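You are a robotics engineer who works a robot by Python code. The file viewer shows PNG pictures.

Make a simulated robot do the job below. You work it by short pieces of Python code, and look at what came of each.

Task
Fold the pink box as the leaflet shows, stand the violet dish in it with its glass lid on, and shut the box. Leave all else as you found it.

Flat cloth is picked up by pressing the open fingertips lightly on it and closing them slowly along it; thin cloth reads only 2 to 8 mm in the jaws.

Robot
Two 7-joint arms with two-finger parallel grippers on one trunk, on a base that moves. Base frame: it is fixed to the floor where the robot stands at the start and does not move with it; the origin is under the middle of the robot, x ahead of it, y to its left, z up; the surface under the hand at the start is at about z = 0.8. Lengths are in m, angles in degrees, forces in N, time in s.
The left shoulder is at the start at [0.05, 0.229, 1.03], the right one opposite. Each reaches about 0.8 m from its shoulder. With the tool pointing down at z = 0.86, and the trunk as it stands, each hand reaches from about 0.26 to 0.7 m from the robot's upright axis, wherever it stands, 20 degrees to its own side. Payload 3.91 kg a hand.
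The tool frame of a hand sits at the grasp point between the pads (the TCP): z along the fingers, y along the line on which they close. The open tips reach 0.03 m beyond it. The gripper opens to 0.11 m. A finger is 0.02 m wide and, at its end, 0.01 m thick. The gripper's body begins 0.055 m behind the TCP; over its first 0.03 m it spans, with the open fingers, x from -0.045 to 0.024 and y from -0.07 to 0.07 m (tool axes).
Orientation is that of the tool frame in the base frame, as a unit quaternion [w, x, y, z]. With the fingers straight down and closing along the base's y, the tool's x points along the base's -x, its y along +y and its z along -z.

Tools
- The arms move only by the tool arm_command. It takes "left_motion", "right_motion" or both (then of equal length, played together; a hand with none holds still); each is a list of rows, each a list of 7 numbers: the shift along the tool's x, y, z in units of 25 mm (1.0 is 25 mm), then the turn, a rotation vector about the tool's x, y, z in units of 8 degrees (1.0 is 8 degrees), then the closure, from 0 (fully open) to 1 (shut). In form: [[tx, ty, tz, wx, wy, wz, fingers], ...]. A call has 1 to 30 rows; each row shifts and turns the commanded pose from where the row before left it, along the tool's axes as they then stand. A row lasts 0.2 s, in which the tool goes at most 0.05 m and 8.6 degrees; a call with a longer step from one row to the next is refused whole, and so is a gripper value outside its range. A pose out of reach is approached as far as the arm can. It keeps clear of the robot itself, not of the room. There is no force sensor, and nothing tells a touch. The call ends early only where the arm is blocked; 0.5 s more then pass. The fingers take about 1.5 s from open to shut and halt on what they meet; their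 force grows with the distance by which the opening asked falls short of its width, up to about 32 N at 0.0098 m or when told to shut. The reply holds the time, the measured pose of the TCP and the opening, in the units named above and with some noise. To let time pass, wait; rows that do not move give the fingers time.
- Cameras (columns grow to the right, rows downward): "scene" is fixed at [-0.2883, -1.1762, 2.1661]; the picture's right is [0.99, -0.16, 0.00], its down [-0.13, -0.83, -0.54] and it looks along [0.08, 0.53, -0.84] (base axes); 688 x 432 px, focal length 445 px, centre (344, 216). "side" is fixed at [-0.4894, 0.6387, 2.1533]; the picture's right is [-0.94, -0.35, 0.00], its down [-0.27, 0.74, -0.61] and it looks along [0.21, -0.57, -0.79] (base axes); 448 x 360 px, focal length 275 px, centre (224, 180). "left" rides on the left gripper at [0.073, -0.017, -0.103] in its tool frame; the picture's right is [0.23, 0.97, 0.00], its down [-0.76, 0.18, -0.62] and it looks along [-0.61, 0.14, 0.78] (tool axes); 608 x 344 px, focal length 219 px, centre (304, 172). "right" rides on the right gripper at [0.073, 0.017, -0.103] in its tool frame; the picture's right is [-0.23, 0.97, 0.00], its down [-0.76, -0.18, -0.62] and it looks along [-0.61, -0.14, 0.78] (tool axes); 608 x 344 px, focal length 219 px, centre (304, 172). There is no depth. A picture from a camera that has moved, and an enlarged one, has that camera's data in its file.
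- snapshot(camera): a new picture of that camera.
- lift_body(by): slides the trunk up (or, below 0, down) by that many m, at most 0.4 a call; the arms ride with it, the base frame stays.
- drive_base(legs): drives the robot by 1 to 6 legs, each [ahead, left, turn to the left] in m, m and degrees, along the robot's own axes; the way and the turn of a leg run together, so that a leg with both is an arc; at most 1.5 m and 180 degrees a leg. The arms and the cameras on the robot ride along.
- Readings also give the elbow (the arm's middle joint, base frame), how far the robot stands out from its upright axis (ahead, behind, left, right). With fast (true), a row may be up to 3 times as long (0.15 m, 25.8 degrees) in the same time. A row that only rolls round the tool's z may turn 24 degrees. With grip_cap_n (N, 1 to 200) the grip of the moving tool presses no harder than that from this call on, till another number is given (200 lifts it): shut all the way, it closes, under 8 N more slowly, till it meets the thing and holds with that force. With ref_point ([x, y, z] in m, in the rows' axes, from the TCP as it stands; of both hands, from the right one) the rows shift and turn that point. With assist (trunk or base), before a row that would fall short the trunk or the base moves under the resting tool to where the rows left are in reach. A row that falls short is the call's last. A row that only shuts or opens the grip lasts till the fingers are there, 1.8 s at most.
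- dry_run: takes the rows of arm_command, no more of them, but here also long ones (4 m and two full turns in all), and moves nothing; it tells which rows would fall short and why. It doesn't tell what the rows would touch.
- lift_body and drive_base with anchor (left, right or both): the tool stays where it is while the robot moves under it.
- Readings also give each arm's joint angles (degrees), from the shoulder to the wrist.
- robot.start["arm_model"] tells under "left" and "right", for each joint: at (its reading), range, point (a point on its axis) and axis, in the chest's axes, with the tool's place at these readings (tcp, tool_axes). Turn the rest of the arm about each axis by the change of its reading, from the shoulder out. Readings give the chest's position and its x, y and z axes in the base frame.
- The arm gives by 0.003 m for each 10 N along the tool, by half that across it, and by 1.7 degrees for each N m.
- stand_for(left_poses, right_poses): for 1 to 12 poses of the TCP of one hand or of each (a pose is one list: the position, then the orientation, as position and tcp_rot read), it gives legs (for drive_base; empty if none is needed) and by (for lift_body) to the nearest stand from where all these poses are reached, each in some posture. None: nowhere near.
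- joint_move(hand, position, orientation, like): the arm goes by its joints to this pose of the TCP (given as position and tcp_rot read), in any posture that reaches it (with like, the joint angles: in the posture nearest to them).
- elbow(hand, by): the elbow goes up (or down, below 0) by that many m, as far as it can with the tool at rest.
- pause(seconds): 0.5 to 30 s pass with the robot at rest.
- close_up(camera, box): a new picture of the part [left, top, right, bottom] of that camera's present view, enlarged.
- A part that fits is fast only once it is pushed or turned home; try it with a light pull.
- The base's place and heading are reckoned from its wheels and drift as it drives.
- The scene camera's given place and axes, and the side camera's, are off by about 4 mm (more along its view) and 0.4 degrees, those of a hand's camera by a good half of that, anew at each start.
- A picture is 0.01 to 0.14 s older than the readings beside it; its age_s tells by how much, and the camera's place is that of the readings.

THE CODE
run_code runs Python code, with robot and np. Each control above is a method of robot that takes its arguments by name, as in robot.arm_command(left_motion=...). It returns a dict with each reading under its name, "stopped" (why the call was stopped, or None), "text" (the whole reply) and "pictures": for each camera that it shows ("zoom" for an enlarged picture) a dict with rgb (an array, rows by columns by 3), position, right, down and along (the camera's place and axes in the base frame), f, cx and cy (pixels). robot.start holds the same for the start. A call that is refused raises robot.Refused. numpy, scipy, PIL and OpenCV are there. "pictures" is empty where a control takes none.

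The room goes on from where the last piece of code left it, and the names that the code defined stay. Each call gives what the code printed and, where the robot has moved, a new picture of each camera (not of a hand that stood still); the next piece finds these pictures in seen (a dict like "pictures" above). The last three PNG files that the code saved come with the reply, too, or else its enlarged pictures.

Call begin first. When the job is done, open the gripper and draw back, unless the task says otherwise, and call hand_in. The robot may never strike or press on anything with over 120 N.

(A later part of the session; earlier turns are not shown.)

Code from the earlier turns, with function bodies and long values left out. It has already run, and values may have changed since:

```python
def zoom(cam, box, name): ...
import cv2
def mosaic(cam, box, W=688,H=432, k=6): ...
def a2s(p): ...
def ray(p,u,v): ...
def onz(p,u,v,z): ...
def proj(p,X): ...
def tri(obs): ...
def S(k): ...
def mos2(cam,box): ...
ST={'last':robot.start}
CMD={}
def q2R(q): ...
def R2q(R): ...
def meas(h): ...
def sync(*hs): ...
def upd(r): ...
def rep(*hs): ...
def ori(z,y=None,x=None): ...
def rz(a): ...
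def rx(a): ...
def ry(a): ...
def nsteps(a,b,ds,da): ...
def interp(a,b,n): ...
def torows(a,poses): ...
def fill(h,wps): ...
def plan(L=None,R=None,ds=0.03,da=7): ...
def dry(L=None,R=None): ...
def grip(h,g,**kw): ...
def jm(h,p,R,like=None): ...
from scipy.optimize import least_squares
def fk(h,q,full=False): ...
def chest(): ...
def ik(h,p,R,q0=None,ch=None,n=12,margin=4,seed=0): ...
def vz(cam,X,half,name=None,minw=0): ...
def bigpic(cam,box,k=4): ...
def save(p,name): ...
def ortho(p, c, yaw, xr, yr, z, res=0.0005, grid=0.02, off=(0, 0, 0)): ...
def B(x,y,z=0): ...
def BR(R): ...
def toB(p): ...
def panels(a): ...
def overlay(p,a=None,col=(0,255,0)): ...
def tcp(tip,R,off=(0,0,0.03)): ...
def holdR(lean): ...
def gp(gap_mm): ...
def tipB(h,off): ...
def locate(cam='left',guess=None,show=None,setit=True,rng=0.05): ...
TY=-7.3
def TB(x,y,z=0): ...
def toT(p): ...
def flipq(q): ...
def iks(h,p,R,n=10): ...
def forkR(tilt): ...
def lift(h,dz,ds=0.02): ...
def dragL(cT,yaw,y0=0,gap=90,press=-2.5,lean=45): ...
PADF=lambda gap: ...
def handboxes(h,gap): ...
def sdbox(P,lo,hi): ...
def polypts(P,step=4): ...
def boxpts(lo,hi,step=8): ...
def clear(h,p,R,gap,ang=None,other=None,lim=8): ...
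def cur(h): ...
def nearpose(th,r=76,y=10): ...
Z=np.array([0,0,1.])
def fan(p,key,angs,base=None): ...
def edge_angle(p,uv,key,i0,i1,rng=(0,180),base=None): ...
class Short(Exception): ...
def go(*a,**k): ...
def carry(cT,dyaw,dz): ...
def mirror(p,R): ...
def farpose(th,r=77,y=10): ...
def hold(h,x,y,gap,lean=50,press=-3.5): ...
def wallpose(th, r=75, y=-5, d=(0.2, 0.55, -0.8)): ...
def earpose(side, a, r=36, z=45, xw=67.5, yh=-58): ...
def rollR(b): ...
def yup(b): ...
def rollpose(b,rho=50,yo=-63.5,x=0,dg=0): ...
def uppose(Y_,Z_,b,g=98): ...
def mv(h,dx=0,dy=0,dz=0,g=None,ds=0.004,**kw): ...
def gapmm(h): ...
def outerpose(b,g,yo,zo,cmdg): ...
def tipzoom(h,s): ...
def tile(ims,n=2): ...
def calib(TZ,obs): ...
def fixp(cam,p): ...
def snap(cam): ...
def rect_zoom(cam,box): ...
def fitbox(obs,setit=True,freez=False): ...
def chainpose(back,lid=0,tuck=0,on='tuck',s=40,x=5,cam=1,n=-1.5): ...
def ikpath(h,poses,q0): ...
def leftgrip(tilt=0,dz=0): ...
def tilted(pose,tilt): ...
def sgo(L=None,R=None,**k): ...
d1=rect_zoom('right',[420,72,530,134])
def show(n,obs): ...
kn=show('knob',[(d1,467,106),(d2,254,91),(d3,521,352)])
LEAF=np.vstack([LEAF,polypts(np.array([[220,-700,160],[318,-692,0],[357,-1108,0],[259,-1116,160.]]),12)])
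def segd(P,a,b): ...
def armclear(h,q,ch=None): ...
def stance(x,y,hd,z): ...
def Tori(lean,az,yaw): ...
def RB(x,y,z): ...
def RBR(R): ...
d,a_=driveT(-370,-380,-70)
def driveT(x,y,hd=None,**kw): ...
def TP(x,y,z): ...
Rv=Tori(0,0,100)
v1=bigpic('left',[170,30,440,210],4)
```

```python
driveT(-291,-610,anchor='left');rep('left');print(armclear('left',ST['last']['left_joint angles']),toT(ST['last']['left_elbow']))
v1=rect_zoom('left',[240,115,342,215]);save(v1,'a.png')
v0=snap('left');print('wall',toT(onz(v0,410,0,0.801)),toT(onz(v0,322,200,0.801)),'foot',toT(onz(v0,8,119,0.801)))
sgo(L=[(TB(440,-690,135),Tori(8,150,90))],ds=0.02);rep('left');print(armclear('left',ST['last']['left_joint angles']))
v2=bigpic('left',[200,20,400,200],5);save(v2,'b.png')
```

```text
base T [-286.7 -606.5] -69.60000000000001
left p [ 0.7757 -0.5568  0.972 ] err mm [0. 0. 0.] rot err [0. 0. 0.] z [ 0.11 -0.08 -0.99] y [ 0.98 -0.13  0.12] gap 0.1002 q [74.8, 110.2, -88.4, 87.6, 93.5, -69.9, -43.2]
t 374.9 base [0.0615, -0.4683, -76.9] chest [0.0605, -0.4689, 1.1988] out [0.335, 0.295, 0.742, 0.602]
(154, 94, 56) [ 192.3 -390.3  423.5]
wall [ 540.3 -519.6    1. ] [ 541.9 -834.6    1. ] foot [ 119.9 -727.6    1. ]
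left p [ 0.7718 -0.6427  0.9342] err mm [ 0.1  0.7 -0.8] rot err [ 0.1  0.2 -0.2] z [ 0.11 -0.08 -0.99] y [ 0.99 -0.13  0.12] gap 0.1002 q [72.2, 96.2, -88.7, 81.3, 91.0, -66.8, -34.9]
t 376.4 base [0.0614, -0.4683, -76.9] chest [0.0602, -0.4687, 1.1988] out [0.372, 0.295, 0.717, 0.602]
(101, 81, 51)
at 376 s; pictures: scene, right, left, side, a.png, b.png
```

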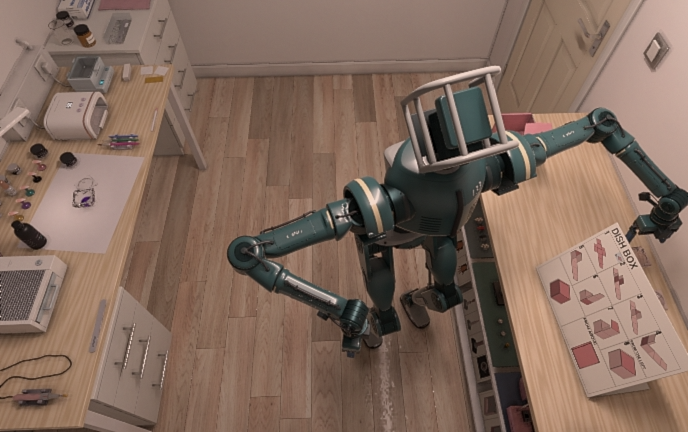

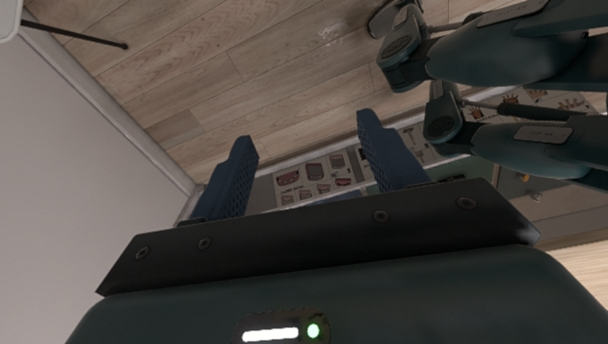

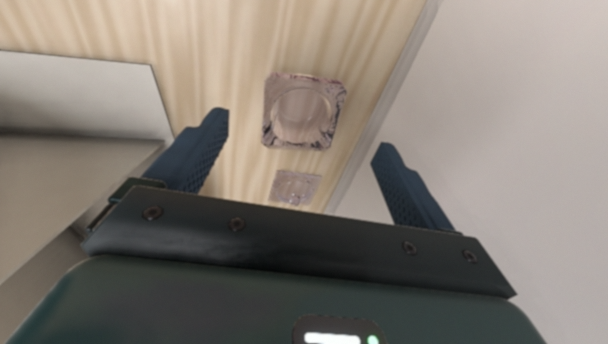

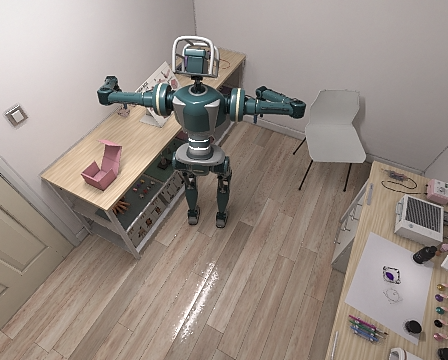

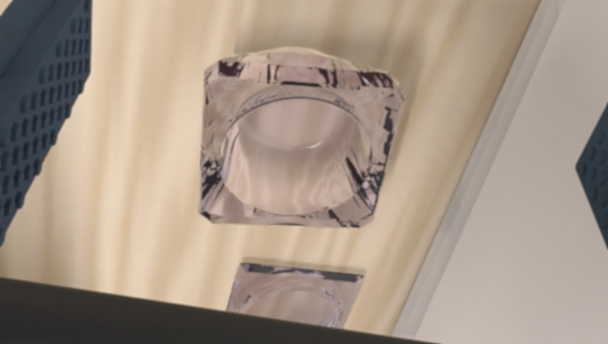

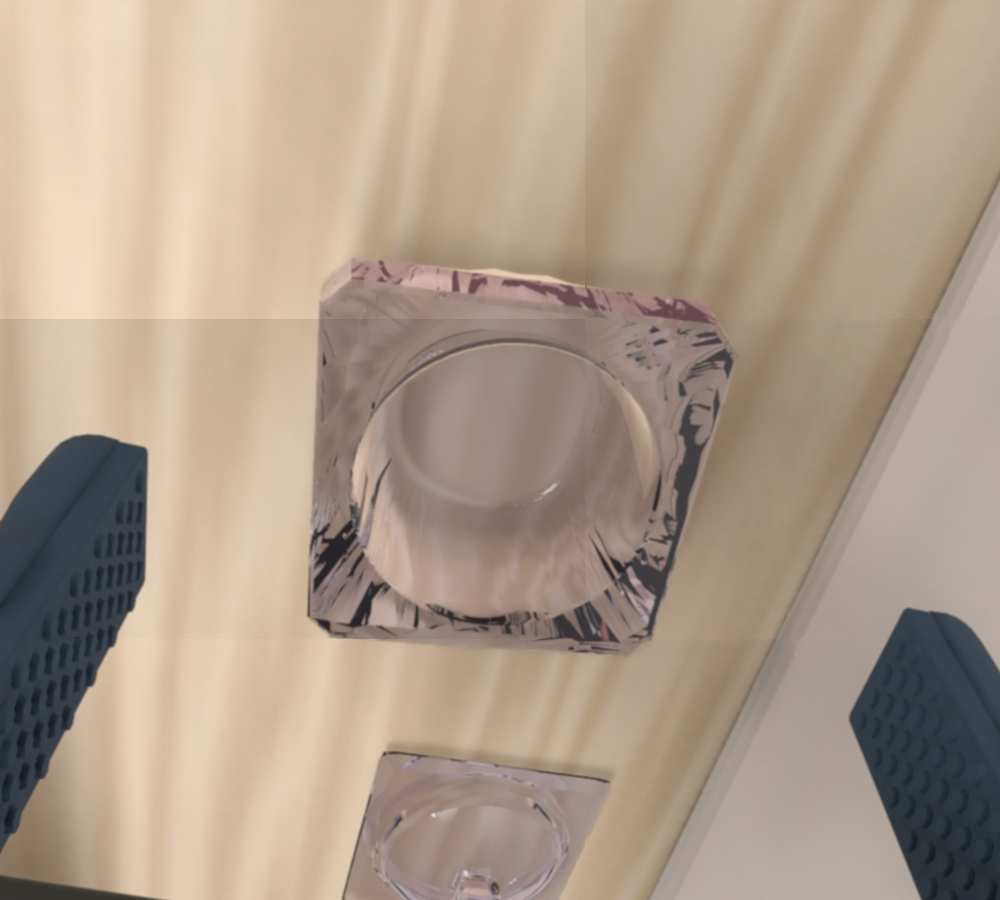

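```python
LEAFW=np.array([TB(*(x+[-9,-19,0])) for x in LEAF])
for n,u1,u2 in (('fl1',(199,211),(308,617)),('fl2',(211,224),(331,638)),('fr1',(360,227),(630,656)),('fr2',(373,217),(652,640)),('nr',(405,106),(736,355)),('nl',(204,86),(321,304)),('lid nl',(241,263),(385,753)),('lid nr',(365,274),(610,781))):
    show(n,[(v1,*u1),(v2,*u2)])
sgo(L=[(TB(450,-780,125),Tori(14,140,120))],ds=0.02);rep('left');print(armclear('left',ST['last']['left_joint angles']))
v3=vz('left',TB(468,-855,15),0.085,'a.png');v3d=vz('left',TB(440,-718,40),0.085,'b.png')
```

```text
fl1 [ 0.7402 -0.7047  0.8313] T [ 416.6 -754.8   31.3] [0.0008, 0.0008]
fl2 [ 0.7454 -0.7035  0.8402] T [ 421.6 -753.    40.2] [0.0009, 0.0009]
fr1 [ 0.811  -0.7099  0.836 ] T [ 487.5 -751.    36. ] [0.0, 0.0]
fr2 [ 0.8178 -0.7108  0.8289] T [ 494.3 -750.9   28.9] [0.0001, 0.0001]
nr [ 0.8176 -0.6374  0.8426] T [ 484.8 -678.2   42.6] [0.0014, 0.0014]
nl [ 0.7445 -0.6343  0.8383] T [ 411.9 -684.4   38.3] [0.0008, 0.0008]
lid nl [ 0.7585 -0.7777  0.7971] T [ 444.  -824.8   -2.9] [0.0007, 0.0007]
lid nr [ 0.8287 -0.7969  0.7891] T [ 516.1 -835.   -10.9] [0.0006, 0.0006]
left p [ 0.7693 -0.7318  0.9237] err mm [-0.8  2.2 -1.3] rot err [-0.1 -0.   0.3] z [ 0.17 -0.18 -0.97] y [0.91 0.4  0.08] gap 0.1002 q [71.4, 84.8, -86.3, 74.6, 87.3, -62.0, 1.1]
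t 377.8 base [0.0614, -0.4683, -76.9] chest [0.0602, -0.4686, 1.1988] out [0.451, 0.295, 0.697, 0.602]
(83, 82, 32)
at 378 s; pictures: scene, left, side, a.png, b.png
```

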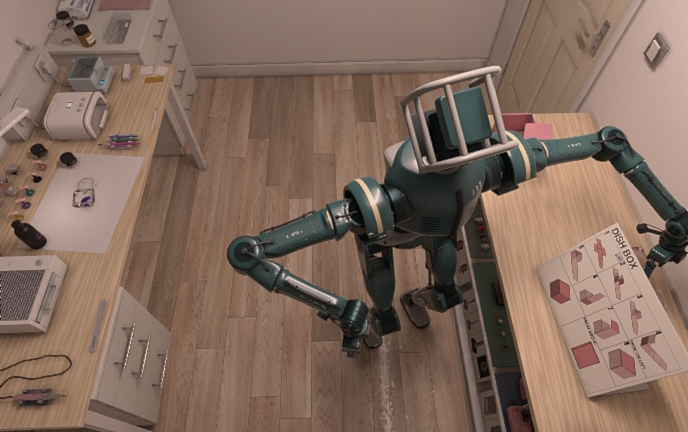

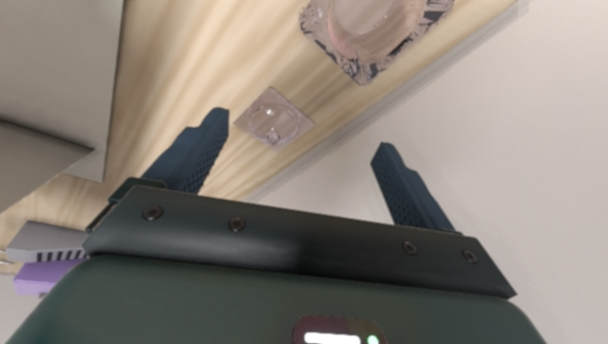

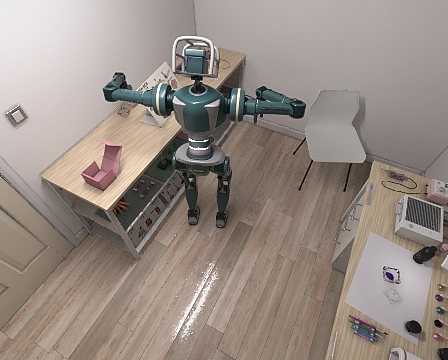

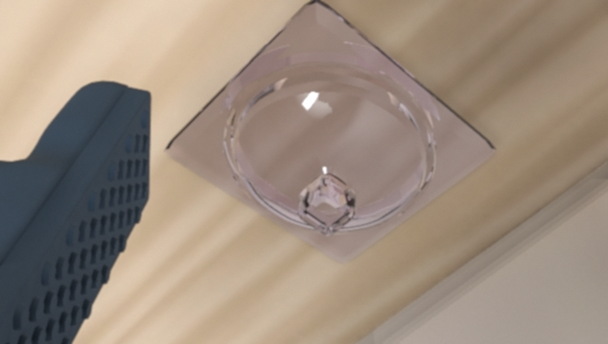

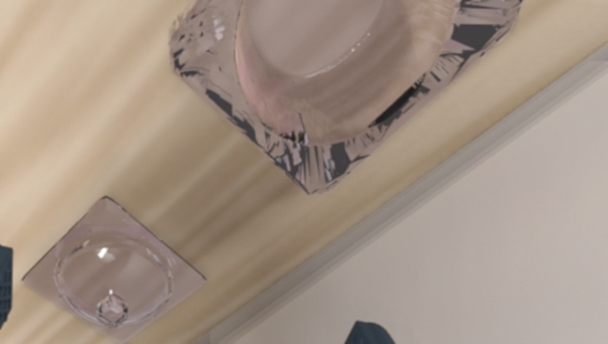

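```python
_arm=armclear
def armclear(h,q,ch=None): a=_arm(h,q,ch);return a[0],a[1],a[2]-12
for n,uv in (('nl',(316,1)),('fl',(166,150)),('nr',(495,150)),('fr',(340,265))): print(n,toT(onz(v3,*uv,0.805)))
show('nl',[(v2,385,753),(v3,316,1)]);show('nr',[(v2,610,781),(v3,495,150)]);show('knob',[(v2,477,890),(v3,327,203)])
Rk=Tori(14,175,175)
tgt=tcp(TB(462,-852,75),Rk)
s=ik('left',tgt,Rk,ST['last']['left_joint angles'],n=0);print(s,armclear('left',s[0][0]))
tg2=tcp(TB(472,-852,24),Rk)
s=ik('left',tg2,Rk,ST['last']['left_joint angles'],n=0);print(s,armclear('left',s[0][0]))
```

```text
nl [ 442.  -816.1    5. ]
fl [ 438.6 -882.4    5. ]
nr [ 508.1 -819.     5. ]
fr [ 505.2 -887.5    5. ]
nl [ 0.7572 -0.7677  0.8072] T [ 441.5 -815.1    7.2] [0.0002, 0.0002]
nr [ 0.8226 -0.7798  0.8057] T [ 507.9 -818.8    5.7] [0.0002, 0.0002]
knob [ 0.7856 -0.8104  0.8219] T [ 475.  -853.8   21.9] [0.0009, 0.0009]
[(array([ 74.,  67., -87.,  59.,  78., -69.,  60.]), array([ 0.596, -0.532,  1.16 ]))] (46, 68, 49)
[(array([ 68.,  62., -89.,  49.,  82., -62.,  56.]), array([ 0.586, -0.554,  1.139]))] (15, 72, 40)
at 378 s; pictures: none, as the robot has not moved
```

```python
q0=ST['last']['left_joint angles']
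for y in (-606,-680,-750):
  for zt in (1.2,1.25,1.28):
    ch=stance(-287,y,-69.6,zt);o=[]
    for lean in (8,16):
        R=Tori(lean,177,177);p=tcp(TB(473,-851,20),R)
        for qs in (q0,[95,70,-120,70,90,-50,60]):
            s=ik('left',p,R,qs,ch=ch,n=0)
            o.append((lean,int(s[0][0][3]),int(s[0][1][2]*1000),armclear('left',s[0][0],ch)[:2]) if s else None)
    print(y,zt,o)
```

```text
-606 1.2 [(8, 37, 1132, (11, 97)), (8, 37, 1154, (24, 95)), (16, 51, 1138, (14, 63)), (16, 51, 1171, (29, 63))]
-606 1.25 [(8, 21, 1149, (16, 100)), (8, 21, 1159, (16, 91)), (16, 42, 1162, (17, 59)), (16, 42, 1187, (31, 64))]
-606 1.28 [None, None, (16, 33, 1172, (17, 62)), (16, 33, 1190, (23, 61))]
-680 1.2 [(8, 54, 1152, (29, 101)), (8, 54, 1178, (42, 98)), (16, 65, 1160, (26, 63)), (16, 65, 1186, (36, 63))]
-680 1.25 [(8, 46, 1176, (38, 97)), (8, 46, 1198, (47, 93)), (16, 58, 1185, (33, 63)), (16, 58, 1213, (43, 63))]
-680 1.28 [(8, 39, 1185, (38, 94)), (8, 39, 1204, (47, 94)), (16, 52, 1198, (34, 62)), (16, 52, 1223, (44, 64))]
-750 1.2 [(8, 64, 1172, (36, 93)), (8, 64, 1187, (47, 98)), (16, 73, 1179, (31, 65)), (16, 73, 1189, (35, 66))]
-750 1.25 [(8, 56, 1199, (50, 98)), (8, 56, 1217, (59, 100)), (16, 66, 1208, (42, 66)), (16, 66, 1227, (47, 64))]
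-750 1.28 [(8, 50, 1210, (51, 96)), (8, 50, 1227, (61, 100)), (16, 61, 1222, (44, 65)), (16, 61, 1242, (50, 66))]
at 378 s; pictures: none, as the robot has not moved
```

```python
upd(robot.lift_body(by=0.06,anchor='left'));sync()
driveT(-291,-750,anchor='left');rep('left');print(armclear('left',ST['last']['left_joint angles']))
Rk=Tori(8,177,177)
sgo(L=[(TB(455,-800,125),Tori(10,165,150),gp(45)),(tcp(TB(452,-851,80),Rk),Rk)],ds=0.015,da=5);rep('left');print(armclear('left',ST['last']['left_joint angles']))
v4=vz('left',TB(473,-851,15),0.08,'a.png')
```

```text
base T [-293.6 -752.2] -69.4
left p [ 0.7696 -0.7295  0.9242] err mm [0. 0. 0.] rot err [0. 0. 0.] z [ 0.17 -0.18 -0.97] y [0.91 0.4  0.08] gap 0.1002 q [62.8, 99.2, -97.8, 78.5, 101.1, -43.2, -14.1]
t 383.0 base [0.0361, -0.6119, -76.7] chest [0.0385, -0.6113, 1.256] out [0.335, 0.295, 0.751, 0.602]
(89, 83, 19)
left p [ 0.7592 -0.8048  0.9091] err mm [ 0.2 -0.9 -0.6] rot err [-0.1  0.2  0.1] z [ 0.13 -0.03 -0.99] y [ 0.18  0.98 -0.  ] gap 0.0468 q [61.9, 84.4, -90.1, 69.2, 91.1, -57.9, 52.6]
t 385.8 base [0.0361, -0.612, -76.7] chest [0.0383, -0.6116, 1.256] out [0.413, 0.295, 0.697, 0.602]
(77, 65, 52)
at 386 s; pictures: scene, right, left, side, a.png
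```

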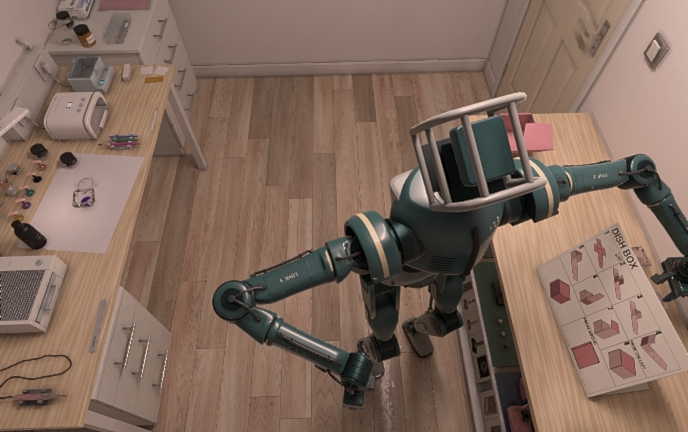

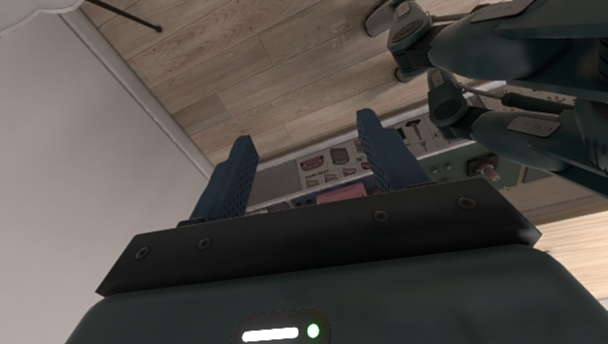

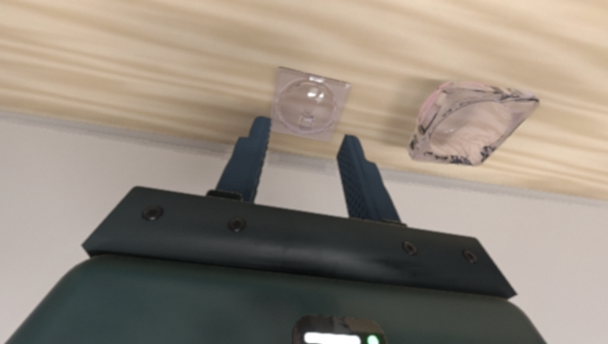

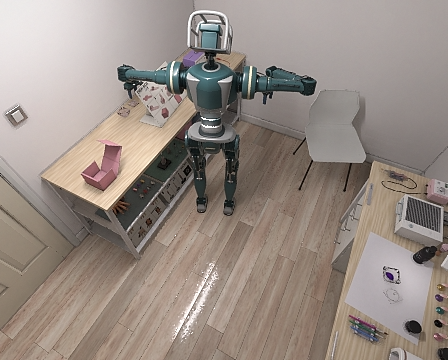

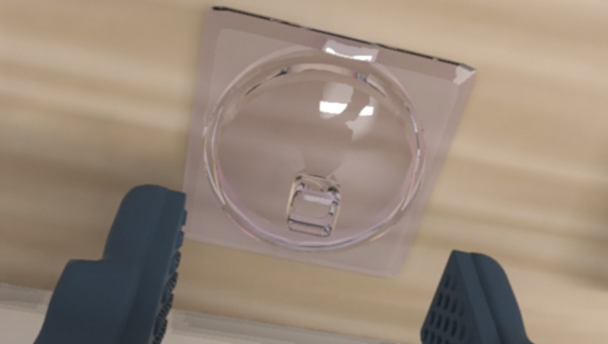

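```python
cs=[onz(v4,*uv,0.8055) for uv in ((211,10),(476,70),(400,277))];print([toT(c) for c in cs]);LC=(cs[0]+cs[2])/2;print('centre',toT(LC))
def onplane(p,uv,P0,n): o,d=ray(p,*uv);return o+d*((P0-o)@n)/(d@n)
Xt=rz(TY)[:,0];Yt=rz(TY)[:,1]
for uv in ((312,214),(309,236),(317,176),(287,218),(338,210)): print(uv,toT(onplane(v4,uv,LC,Xt)),toT(onz(v4,*uv,0.83)))
print('side view knob top / dome top / plate corner')
kc=onz(d1,454,168,0.806)
o=np.array(d1['position']);dist=np.linalg.norm((kn-o)[:2])
def zat(uv):
    o,d=ray(d1,*uv);return (o+d*dist/np.linalg.norm(d[:2]))[2]
print([round(zat(uv)-zat((455,167)),4) for uv in ((467,105),(462,128),(460,140))], 45/d1['f']*np.linalg.norm(kn-o))
v5=vz('left',TB(450,-716,35),0.10,'a.png')
```

```text
[array([ 439.9, -879.9,    5.5]), array([ 442.1, -813.5,    5.5]), array([ 508.8, -815.1,    5.5])]
centre [ 474.4 -847.5    5.5]
(312, 214) [ 474.4 -848.4   31.3] [ 475.2 -848.3   30. ]
(309, 236) [ 474.4 -848.9   40.8] [ 482.  -847.8   30. ]
(317, 176) [ 474.4 -847.5   13.3] [ 464.3 -849.    30. ]
(287, 218) [ 474.4 -854.6   34.8] [ 477.7 -854.3   30. ]
(338, 210) [ 474.4 -841.7   27.6] [ 472.8 -842.1   30. ]
side view knob top / dome top / plate corner
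[np.float64(0.027), np.float64(0.0171), np.float64(0.0119)] 0.02711737109924603
at 386 s; pictures: a.png
```

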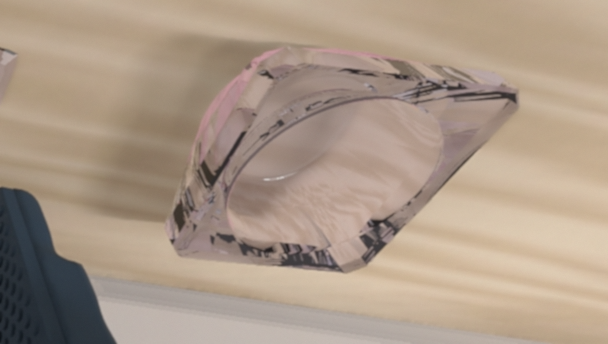

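```python
Rk=Tori(8,178.4,178.4)
go(L=[(tcp(TB(472,-847.7,55),Rk),Rk,gp(32))],ds=0.012);
go(L=[(tcp(TB(474.4,-847.7,21),Rk),Rk)],ds=0.006);rep('left');print(armclear('left',ST['last']['left_joint angles']))
def tipT(h,off=(0,0,0.03)): p,R=meas(h);return toT(p+R@np.array(off))
print(tipT('left'))
v6=vz('left',TB(474,-847,20),0.06,'a.png')
print([toT(onz(v6,*uv,0.8055)) for uv in ((304,172),)])
```

```text
left p [ 0.7825 -0.8043  0.8498] err mm [ 0.9 -0.7 -0.9] rot err [-0.   0.2 -0.2] z [ 0.13 -0.02 -0.99] y [ 0.16  0.99 -0.  ] gap 0.0322 q [54.5, 74.7, -90.7, 52.3, 99.3, -51.2, 44.3]
t 388.4 base [0.0361, -0.612, -76.7] chest [0.0384, -0.6116, 1.256] out [0.418, 0.295, 0.719, 0.602]
(48, 100, 30)
[ 475.3 -848.4   20.1]
[array([ 485. , -845. ,    5.5])]
at 388 s; pictures: scene, left, side, a.png
```

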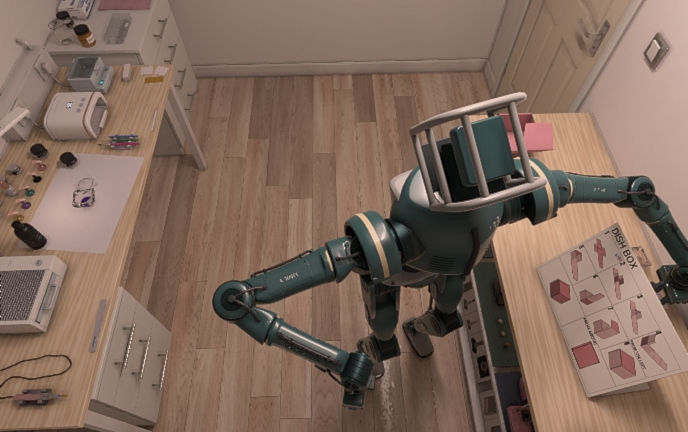

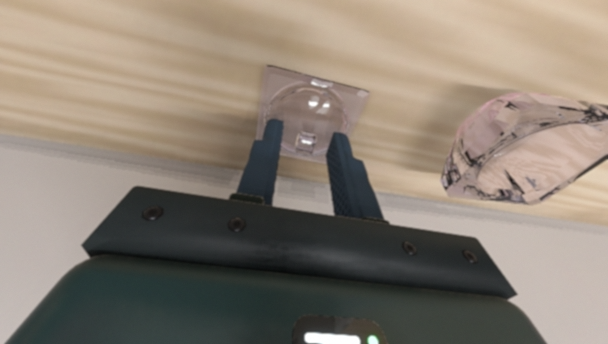

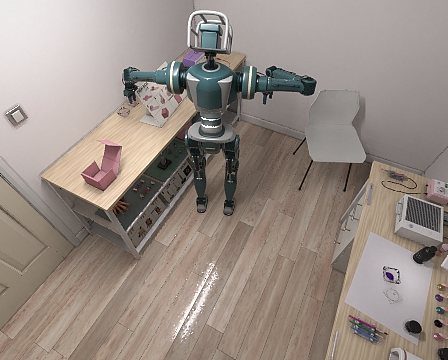

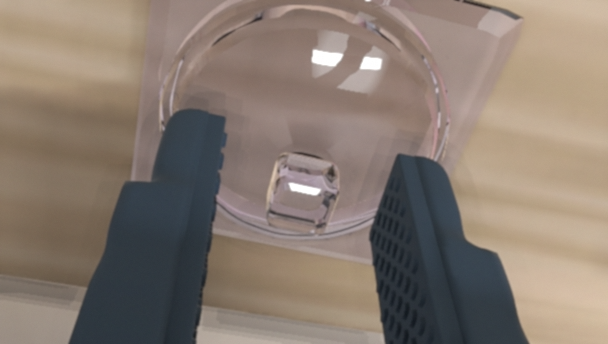

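```python
grip('left',1,grip_cap_n=12);rep('left');PK=meas('left');print(tipT('left'))
def lidcorners(p,z,uvs): return [toT(onz(p,*uv,z)) for uv in uvs]
v7=vz('left',TB(474,-847,12),0.085,'a.png')
go(L=[(CMD['left'][0]+0.02*Z,)],ds=0.005);rep('left')
v8=vz('left',TB(474,-847,32),0.085,'b.png')
```

```text
left p [ 0.783  -0.8048  0.8517] err mm [ 1.4 -1.2  1. ] rot err [-0.2  0.1 -0.1] z [ 0.14 -0.02 -0.99] y [ 0.16  0.99 -0.  ] gap 0.0114 q [54.5, 74.9, -90.6, 52.6, 99.1, -51.1, 44.5]
t 390.1 base [0.0361, -0.612, -76.7] chest [0.0378, -0.6109, 1.2551] out [0.418, 0.295, 0.719, 0.603]
[ 475.9 -848.9   22. ]
left p [ 0.783  -0.8031  0.8701] err mm [ 1.4  0.5 -0.6] rot err [-0.2  0.2 -0.1] z [ 0.13 -0.02 -0.99] y [ 0.16  0.99 -0.  ] gap 0.0113 q [56.5, 77.7, -89.8, 56.4, 96.9, -53.4, 46.2]
t 391.3 base [0.0361, -0.612, -76.7] chest [0.0383, -0.6111, 1.255] out [0.417, 0.295, 0.719, 0.602]
at 391 s; pictures: scene, left, side, a.png, b.png
```

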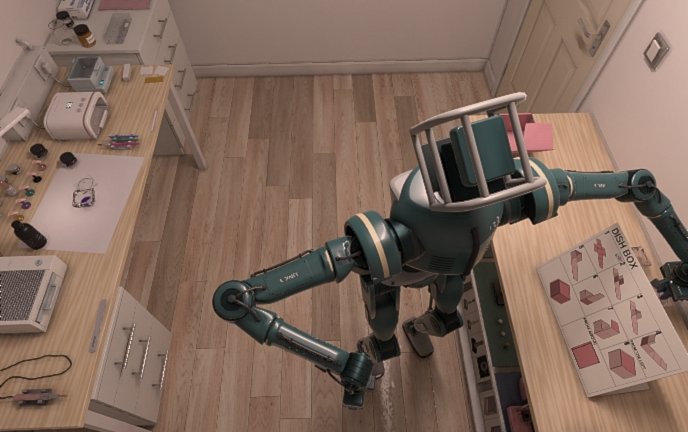

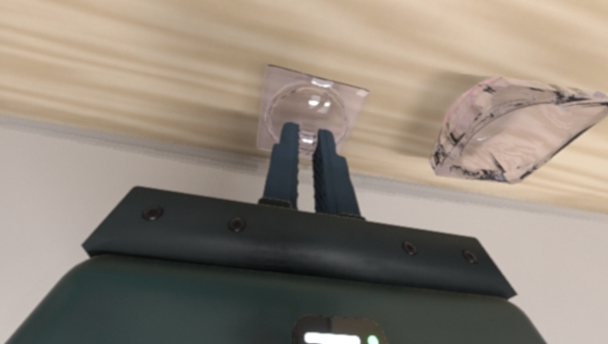

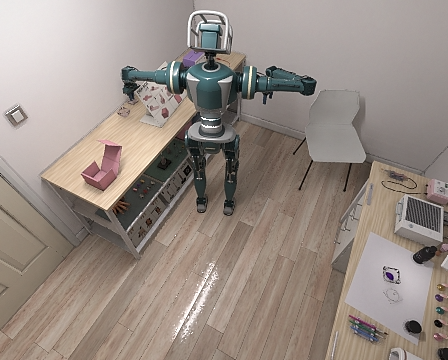

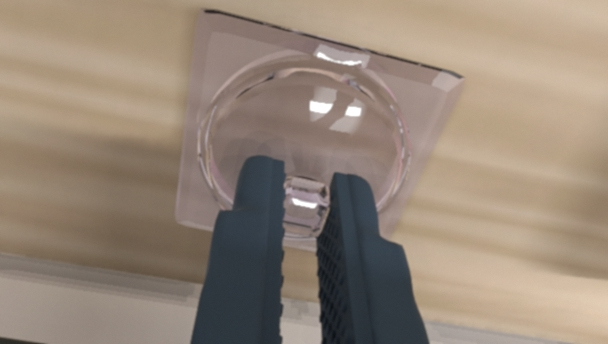

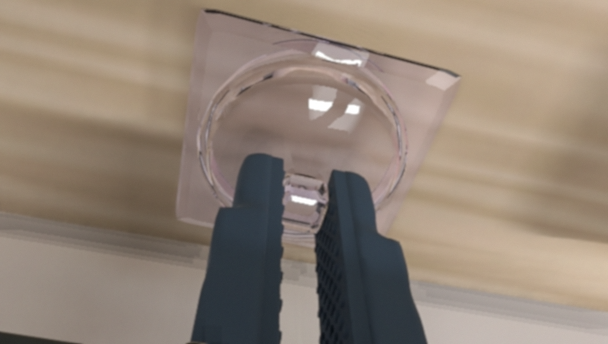

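```python
cs=[onz(v7,*uv,0.8055) for uv in ((202,10),(465,78),(176,223))];print([toT(c) for c in cs])
LC=(cs[1]+cs[2])/2;e1=cs[1]-cs[0];e2=cs[2]-cs[0]
lyaw=(np.degrees(np.arctan2(e1[1],e1[0]))-90+np.degrees(np.arctan2(e2[1],e2[0])))/2-TY
print(toT(LC),lyaw,np.linalg.norm(e1),np.linalg.norm(e2))
LIDOFF=PK[1].T@(np.array([LC[0],LC[1],0.801])-PK[0]);LIDR=PK[1].T@rz(TY+lyaw);print(LIDOFF)
go(L=[(tcp(TB(460,-835,110),Rk),Rk),(tcp(TB(440,-775,110),Rk),Rk)],ds=0.012);print(armclear('left',ST['last']['left_joint angles']))
v9=vz('left',TB(450,-716,35),0.085,'a.png')
go(L=[(tcp(TB(455,-645,110),Rk),Rk)],ds=0.012);print(armclear('left',ST['last']['left_joint angles']))
v10=vz('left',TB(450,-716,35),0.085,'b.png');rep('left')
```

```text
[array([ 439.1, -879.2,    5.5]), array([ 441.7, -812.2,    5.5]), array([ 507. , -882.4,    5.5])]
[ 474.3 -847.3    5.5] -2.491407855242307 0.06702860720803971 0.06801404279236348
[0.0045 0.0016 0.0506]
(96, 50, 65)
(130, 80, 53)
left p [ 0.7881 -0.5995  0.9389] err mm [-0.   0.5 -0.8] rot err [-0.2  0.2 -0.1] z [ 0.13 -0.02 -0.99] y [ 0.16  0.99 -0.  ] gap 0.0113 q [63.4, 109.4, -103.0, 75.9, 106.2, -49.0, 29.5]
t 396.8 base [0.0361, -0.612, -76.7] chest [0.037, -0.6118, 1.2552] out [0.335, 0.295, 0.772, 0.602]
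at 397 s; pictures: scene, left, side, a.png, b.png
```

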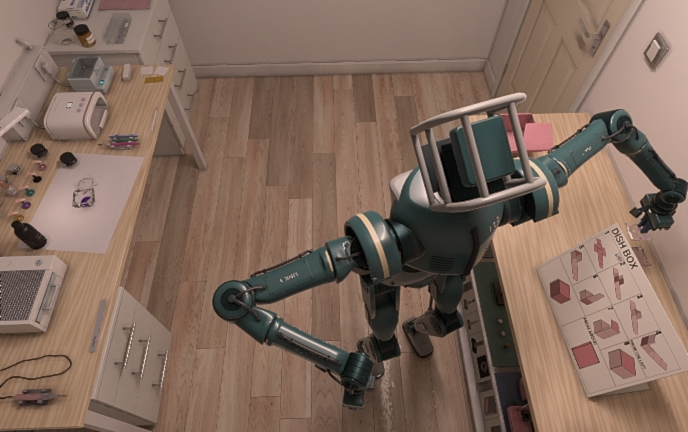

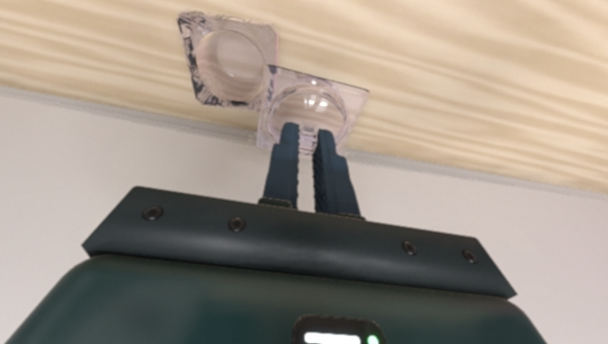

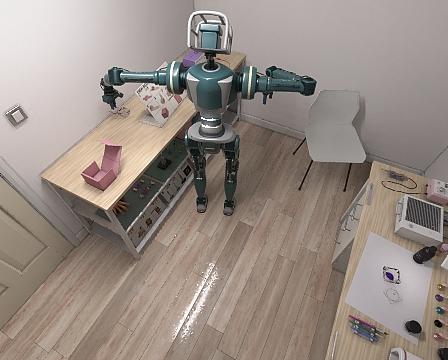

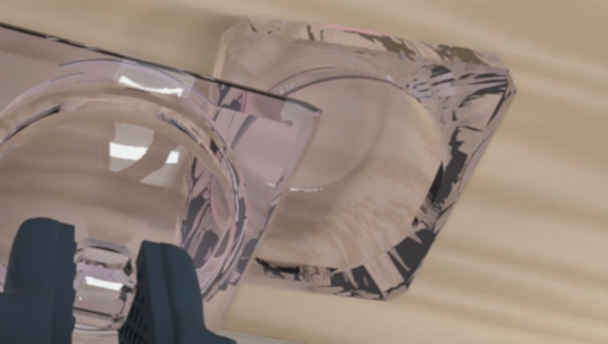

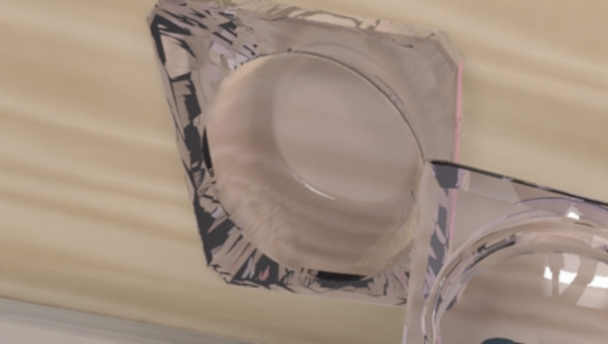

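```python
obsE=[(v9,(0,1),[(515,92),(407,290)]),(v9,(1,0),[(385,300),(255,283)]),(v10,(0,-1),[(147,20),(206,263)]),(v10,(1,0),[(226,284),(403,304)]),(v5,(1,0),[(178,255),(345,272)]),(v5,(0,1),[(364,264),(519,106)])]
obsC=[(v9,[(330,76),(400,88),(441,140),(290,86)]),(v10,[(300,52),(240,65),(205,130),(380,92),(420,150)]),(v5,[(390,97),(300,125),(228,215),(440,140)])]
def f(x):
    cx,cy,h,yaw,a,r=x;out=[]
    for p,n,uvs in obsE:
        for uv in uvs: q=toT(onz(p,*uv,0.8+h/1000))[:2]-[cx,cy];out.append(q@(rz(yaw)[:2,:2]@n)-a)
    for p,uvs in obsC:
        for uv in uvs: q=toT(onz(p,*uv,0.8+h/1000))[:2]-[cx,cy];out.append(np.linalg.norm(q)-r)
    return out
o=least_squares(f,[450,-716,40,3,37,28],diff_step=None,x_scale=1,jac=lambda x:np.array([(np.array(f(x+d))-np.array(f(x-d)))/2 for d in np.eye(6)]).T);print(o.x,np.round(o.fun,1))
DISH=o.x.copy()
def dishov(p,D=None,im=None):
    cx,cy,h,yaw,a,r=DISH if D is None else D;im=np.ascontiguousarray(p['rgb'].copy())
    sq=[TB(*(np.array([cx,cy,h])+rz(yaw)@[sx*a,sy*a,0])) for sx,sy in ((1,1),(1,-1),(-1,-1),(-1,1))]
    ci=[TB(cx+r*np.cos(t),cy+r*np.sin(t),h) for t in np.linspace(0,6.283,50)]
    for P in (sq,ci): cv2.polylines(im,[np.int32((proj(p,np.array(P))-0.5)*16)],True,(0,255,0),1,cv2.LINE_AA,4)
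    return im
save(tile([dishov(v) for v in (v9,v10,v5,v3d)]),'a.png')
```

```text
[ 449.0988 -710.7872   40.5192    3.9439   36.3228   29.7847] [ 0.3  0.3  0.1 -0.1 -0.   0.2  0.2 -1.1  0.6  0.6 -0.9 -0.2  0.5 -0.3 -0.2  1.3  0.4  0.1 -0.3  0.3  0.5 -0.1 -1.9  0.1 -0.4]
at 397 s; pictures: a.png
```

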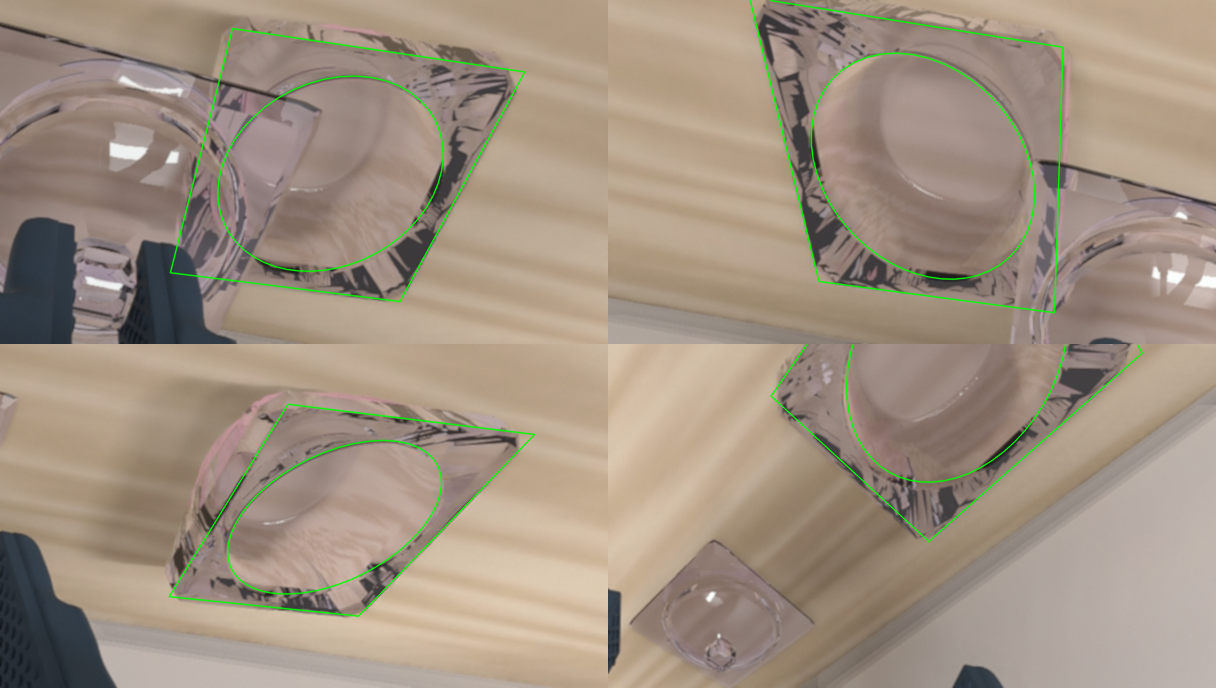

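```python
Rp=rz(TY+DISH[3])@LIDR.T
def lidpose(z,dx=0,dy=0): return TB(DISH[0]+dx,DISH[1]+dy,z)-Rp@LIDOFF,Rp
def lidat(): p,R=meas('left');return toT(p+R@LIDOFF)
go(L=[lidpose(80)],ds=0.012);go(L=[lidpose(49)],ds=0.006);upd(robot.pause(seconds=0.5));print(lidat(),armclear('left',ST['last']['left_joint angles']));rep('left')
v=vz('left',TB(DISH[0],DISH[1],45),0.085);save(dishov(v),'a.png')
save(vz('side',TB(DISH[0],DISH[1],45),0.1),'b.png')
```

```text
[ 450.8 -708.8   48.8] (86, 83, 51)
left p [ 0.7775 -0.6647  0.8995] err mm [ 2.1  1.8 -0.2] rot err [0.  0.1 0. ] z [ 0.14 -0.01 -0.99] y [ 0.04  1.   -0.  ] gap 0.0113 q [58.8, 99.0, -100.9, 74.2, 102.0, -46.2, 46.9]
t 400.6 base [0.0361, -0.612, -76.7] chest [0.037, -0.6117, 1.2553] out [0.335, 0.295, 0.746, 0.602]
at 401 s; pictures: scene, left, side, a.png, b.png
```

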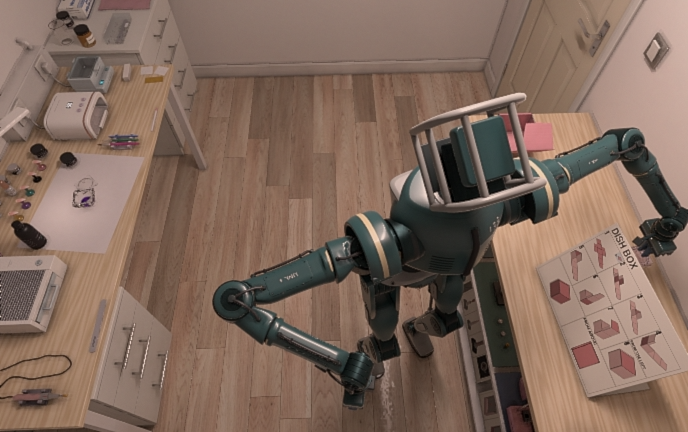

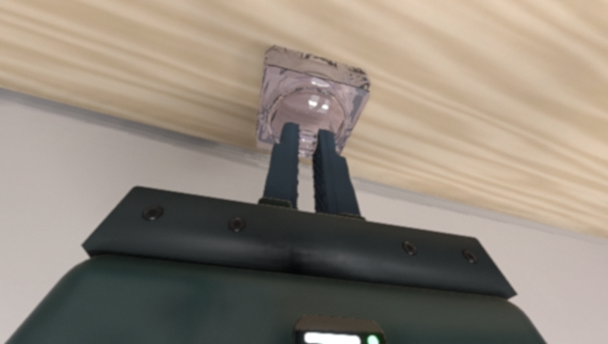

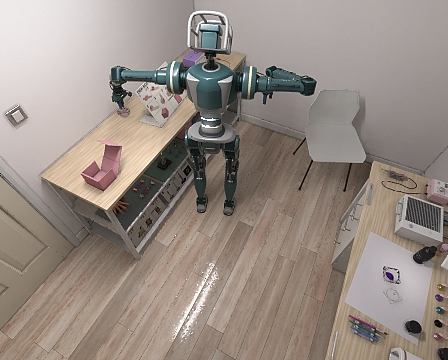

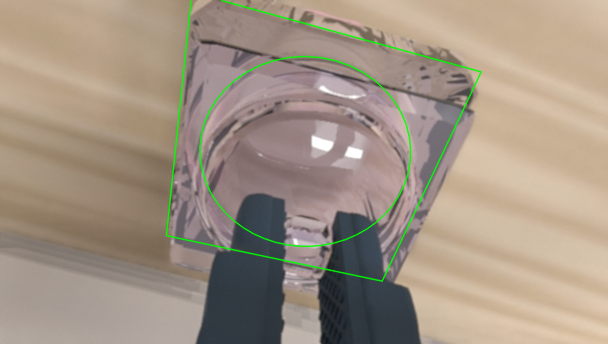

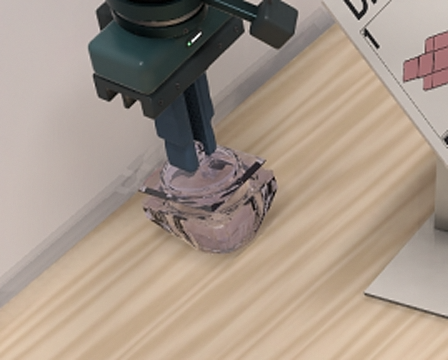

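```python
off=np.zeros(2)
for z in (46,44,42.5,41,39.5,38,36.5,35):
    go(L=[lidpose(z,*off)],ds=0.004);m=lidat();e=m[:2]-DISH[:2];print(z,m,off.round(1))
    if m[2]-z>1.8: break
    if z>41: off-=0.7*e
rep('left')
v=vz('left',TB(DISH[0],DISH[1],45),0.085);save(dishov(v),'a.png')
save(vz('side',TB(DISH[0],DISH[1],45),0.1),'b.png')
```

```text
46 [ 448.8 -710.7   45.3] [0. 0.]
44 [ 450.1 -710.6   43.2] [ 0.2 -0.1]
42.5 [ 450.2 -710.4   42.8] [-0.5 -0.2]
41 [ 449.9 -710.6   42.8] [-1.3 -0.5]
39.5 [ 449.9 -710.7   42.7] [-1.3 -0.5]
left p [ 0.7761 -0.6665  0.8934] err mm [2.  0.3 3.2] rot err [-0.  -0.2  0.2] z [ 0.14 -0.01 -0.99] y [ 0.04  1.   -0.  ] gap 0.0113 q [58.3, 98.4, -101.5, 74.0, 102.1, -45.0, 47.4]
t 402.8 base [0.0361, -0.612, -76.7] chest [0.037, -0.6095, 1.2555] out [0.335, 0.295, 0.744, 0.603]
at 403 s; pictures: scene, left, side, a.png, b.png
```

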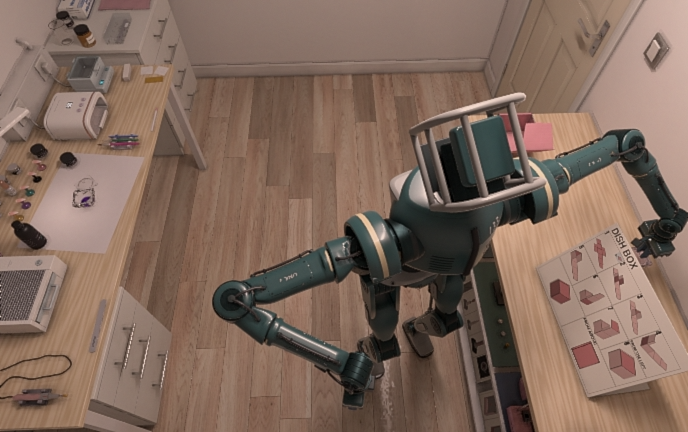

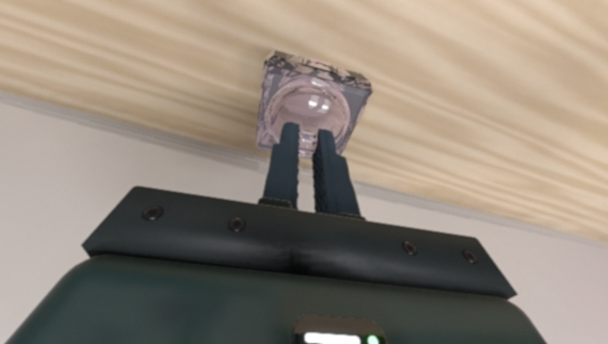

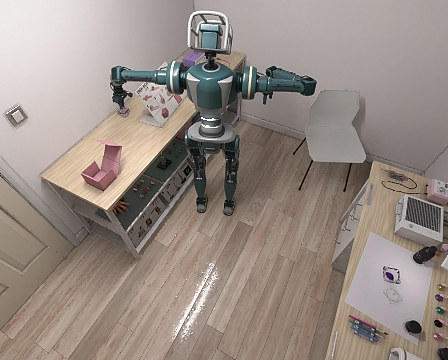

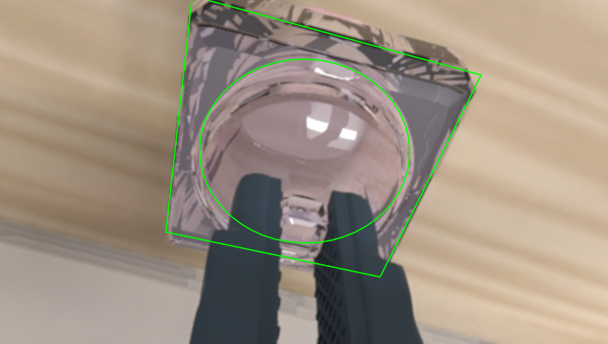

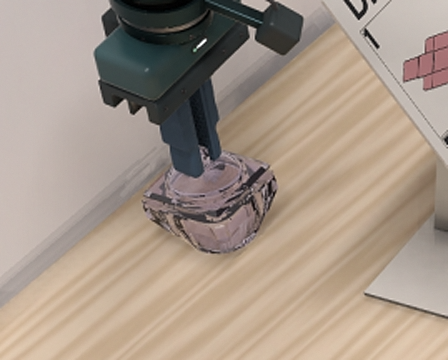

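```python
go(L=[lidpose(42,*off)]);grip('left',gp(35));print(lidat())
go(L=[(CMD['left'][0]+0.04*Z,)],ds=0.012)
va=vz('left',TB(DISH[0],DISH[1],45),0.08);save(dishov(va),'a.png')
Rlow=rz(TY)@ori((0.25,-0.75,-0.55),x=(0,0,-1))
pv=TB(400,-600,105)
s=ik('left',pv,Rlow,ST['last']['left_joint angles'],n=0);print(s,[armclear('left',q) for q,e in s],clear('left',pv,Rlow,100))
print(toT(pv+Rlow@[0.073,-0.017,-0.103]))
```

```text
[ 450.2 -711.2   43.1]
[(array([  27.,   92., -137.,   62.,   80.,   79.,   30.]), array([ 0.573, -0.523,  1.247]))] [(154, 121, 81)] []
[ 344.  -485.6  103.9]
at 405 s; pictures: scene, left, side, a.png
```

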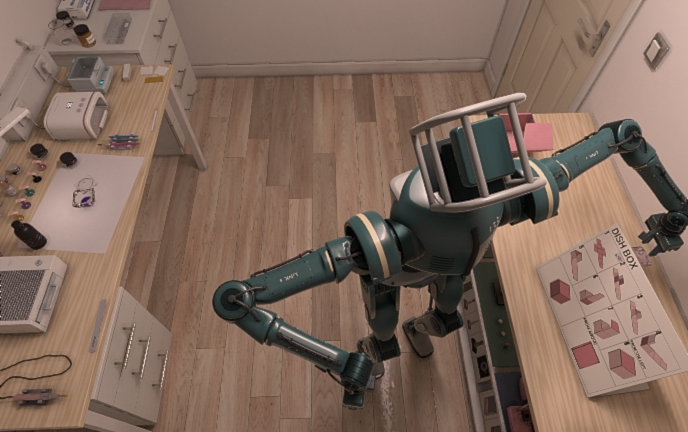

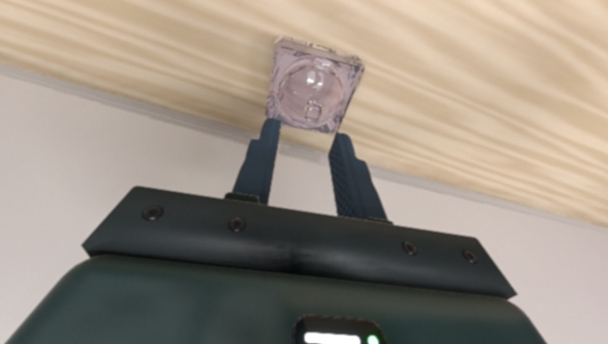

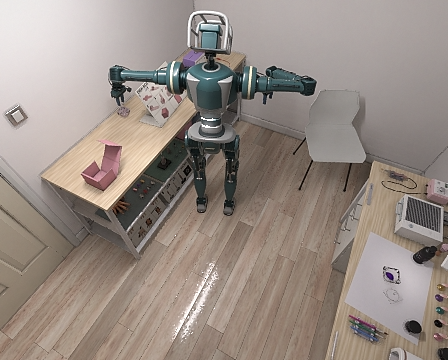

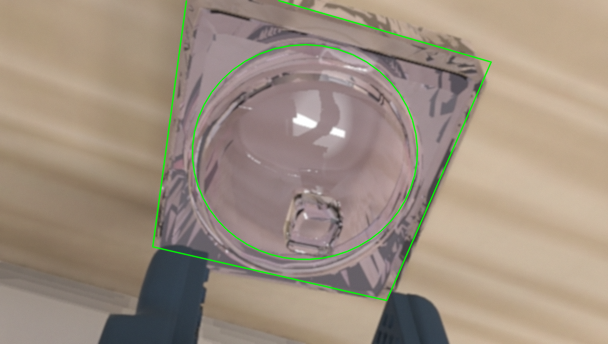

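```python
Rd=Tori(0,0,180+DISH[3])
def dishgrip(z): return tcp(TB(DISH[0],DISH[1],z),Rd),Rd
for z in (90,20):
    s=ik('left',*dishgrip(z),ST['last']['left_joint angles'],n=0);print(s,[armclear('left',q) for q,e in s])
sgo(L=[(*dishgrip(95),0.0)]);grip('left',0)
sgo(L=[dishgrip(50),dishgrip(21)],ds=0.008);rep('left');print(tipT('left'),armclear('left',ST['last']['left_joint angles']))
P=snap('left');p,R=meas('left')
for uv in ((209,107),(190,125),(176,125),(160,143),(128,176),(112,176)): print(((onplane(P,uv,p+R[:,0]*0.01,R[:,0])-p)@R*1000).round(1))
save(dishov(vz('left',TB(DISH[0],DISH[1],35),0.12)),'a.png')
```

```text
[(array([ 60.,  98., -98.,  68., 110., -58.,  37.]), array([ 0.57 , -0.514,  1.265]))] [(109, 87, 39)]
[(array([  50.,   89., -102.,   58.,  123.,  -47.,   30.]), array([ 0.579, -0.553,  1.235]))] [(77, 115, 36)]
left p [ 0.7801 -0.6645  0.8502] err mm [ 2.1  0.7 -0.8] rot err [ 0.2 -0.  -0.3] z [ 0.  0. -1.] y [0.06 1.   0.  ] gap 0.1096 q [53.7, 88.6, -105.1, 58.5, 122.2, -47.6, 30.3]
t 409.0 base [0.0361, -0.612, -76.7] chest [0.039, -0.6107, 1.2559] out [0.335, 0.295, 0.758, 0.602]
[ 451.  -709.7   20.2] (74, 112, 38)
[ 10.  -65.   27.6]
[ 10.  -66.4   2.9]
[ 10.  -72.2   0.3]
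[ 10.  -71.4 -17. ]
[ 10.  -71.2 -40. ]
[ 10.  -75.8 -41.3]
at 409 s; pictures: scene, left, side, a.png
```

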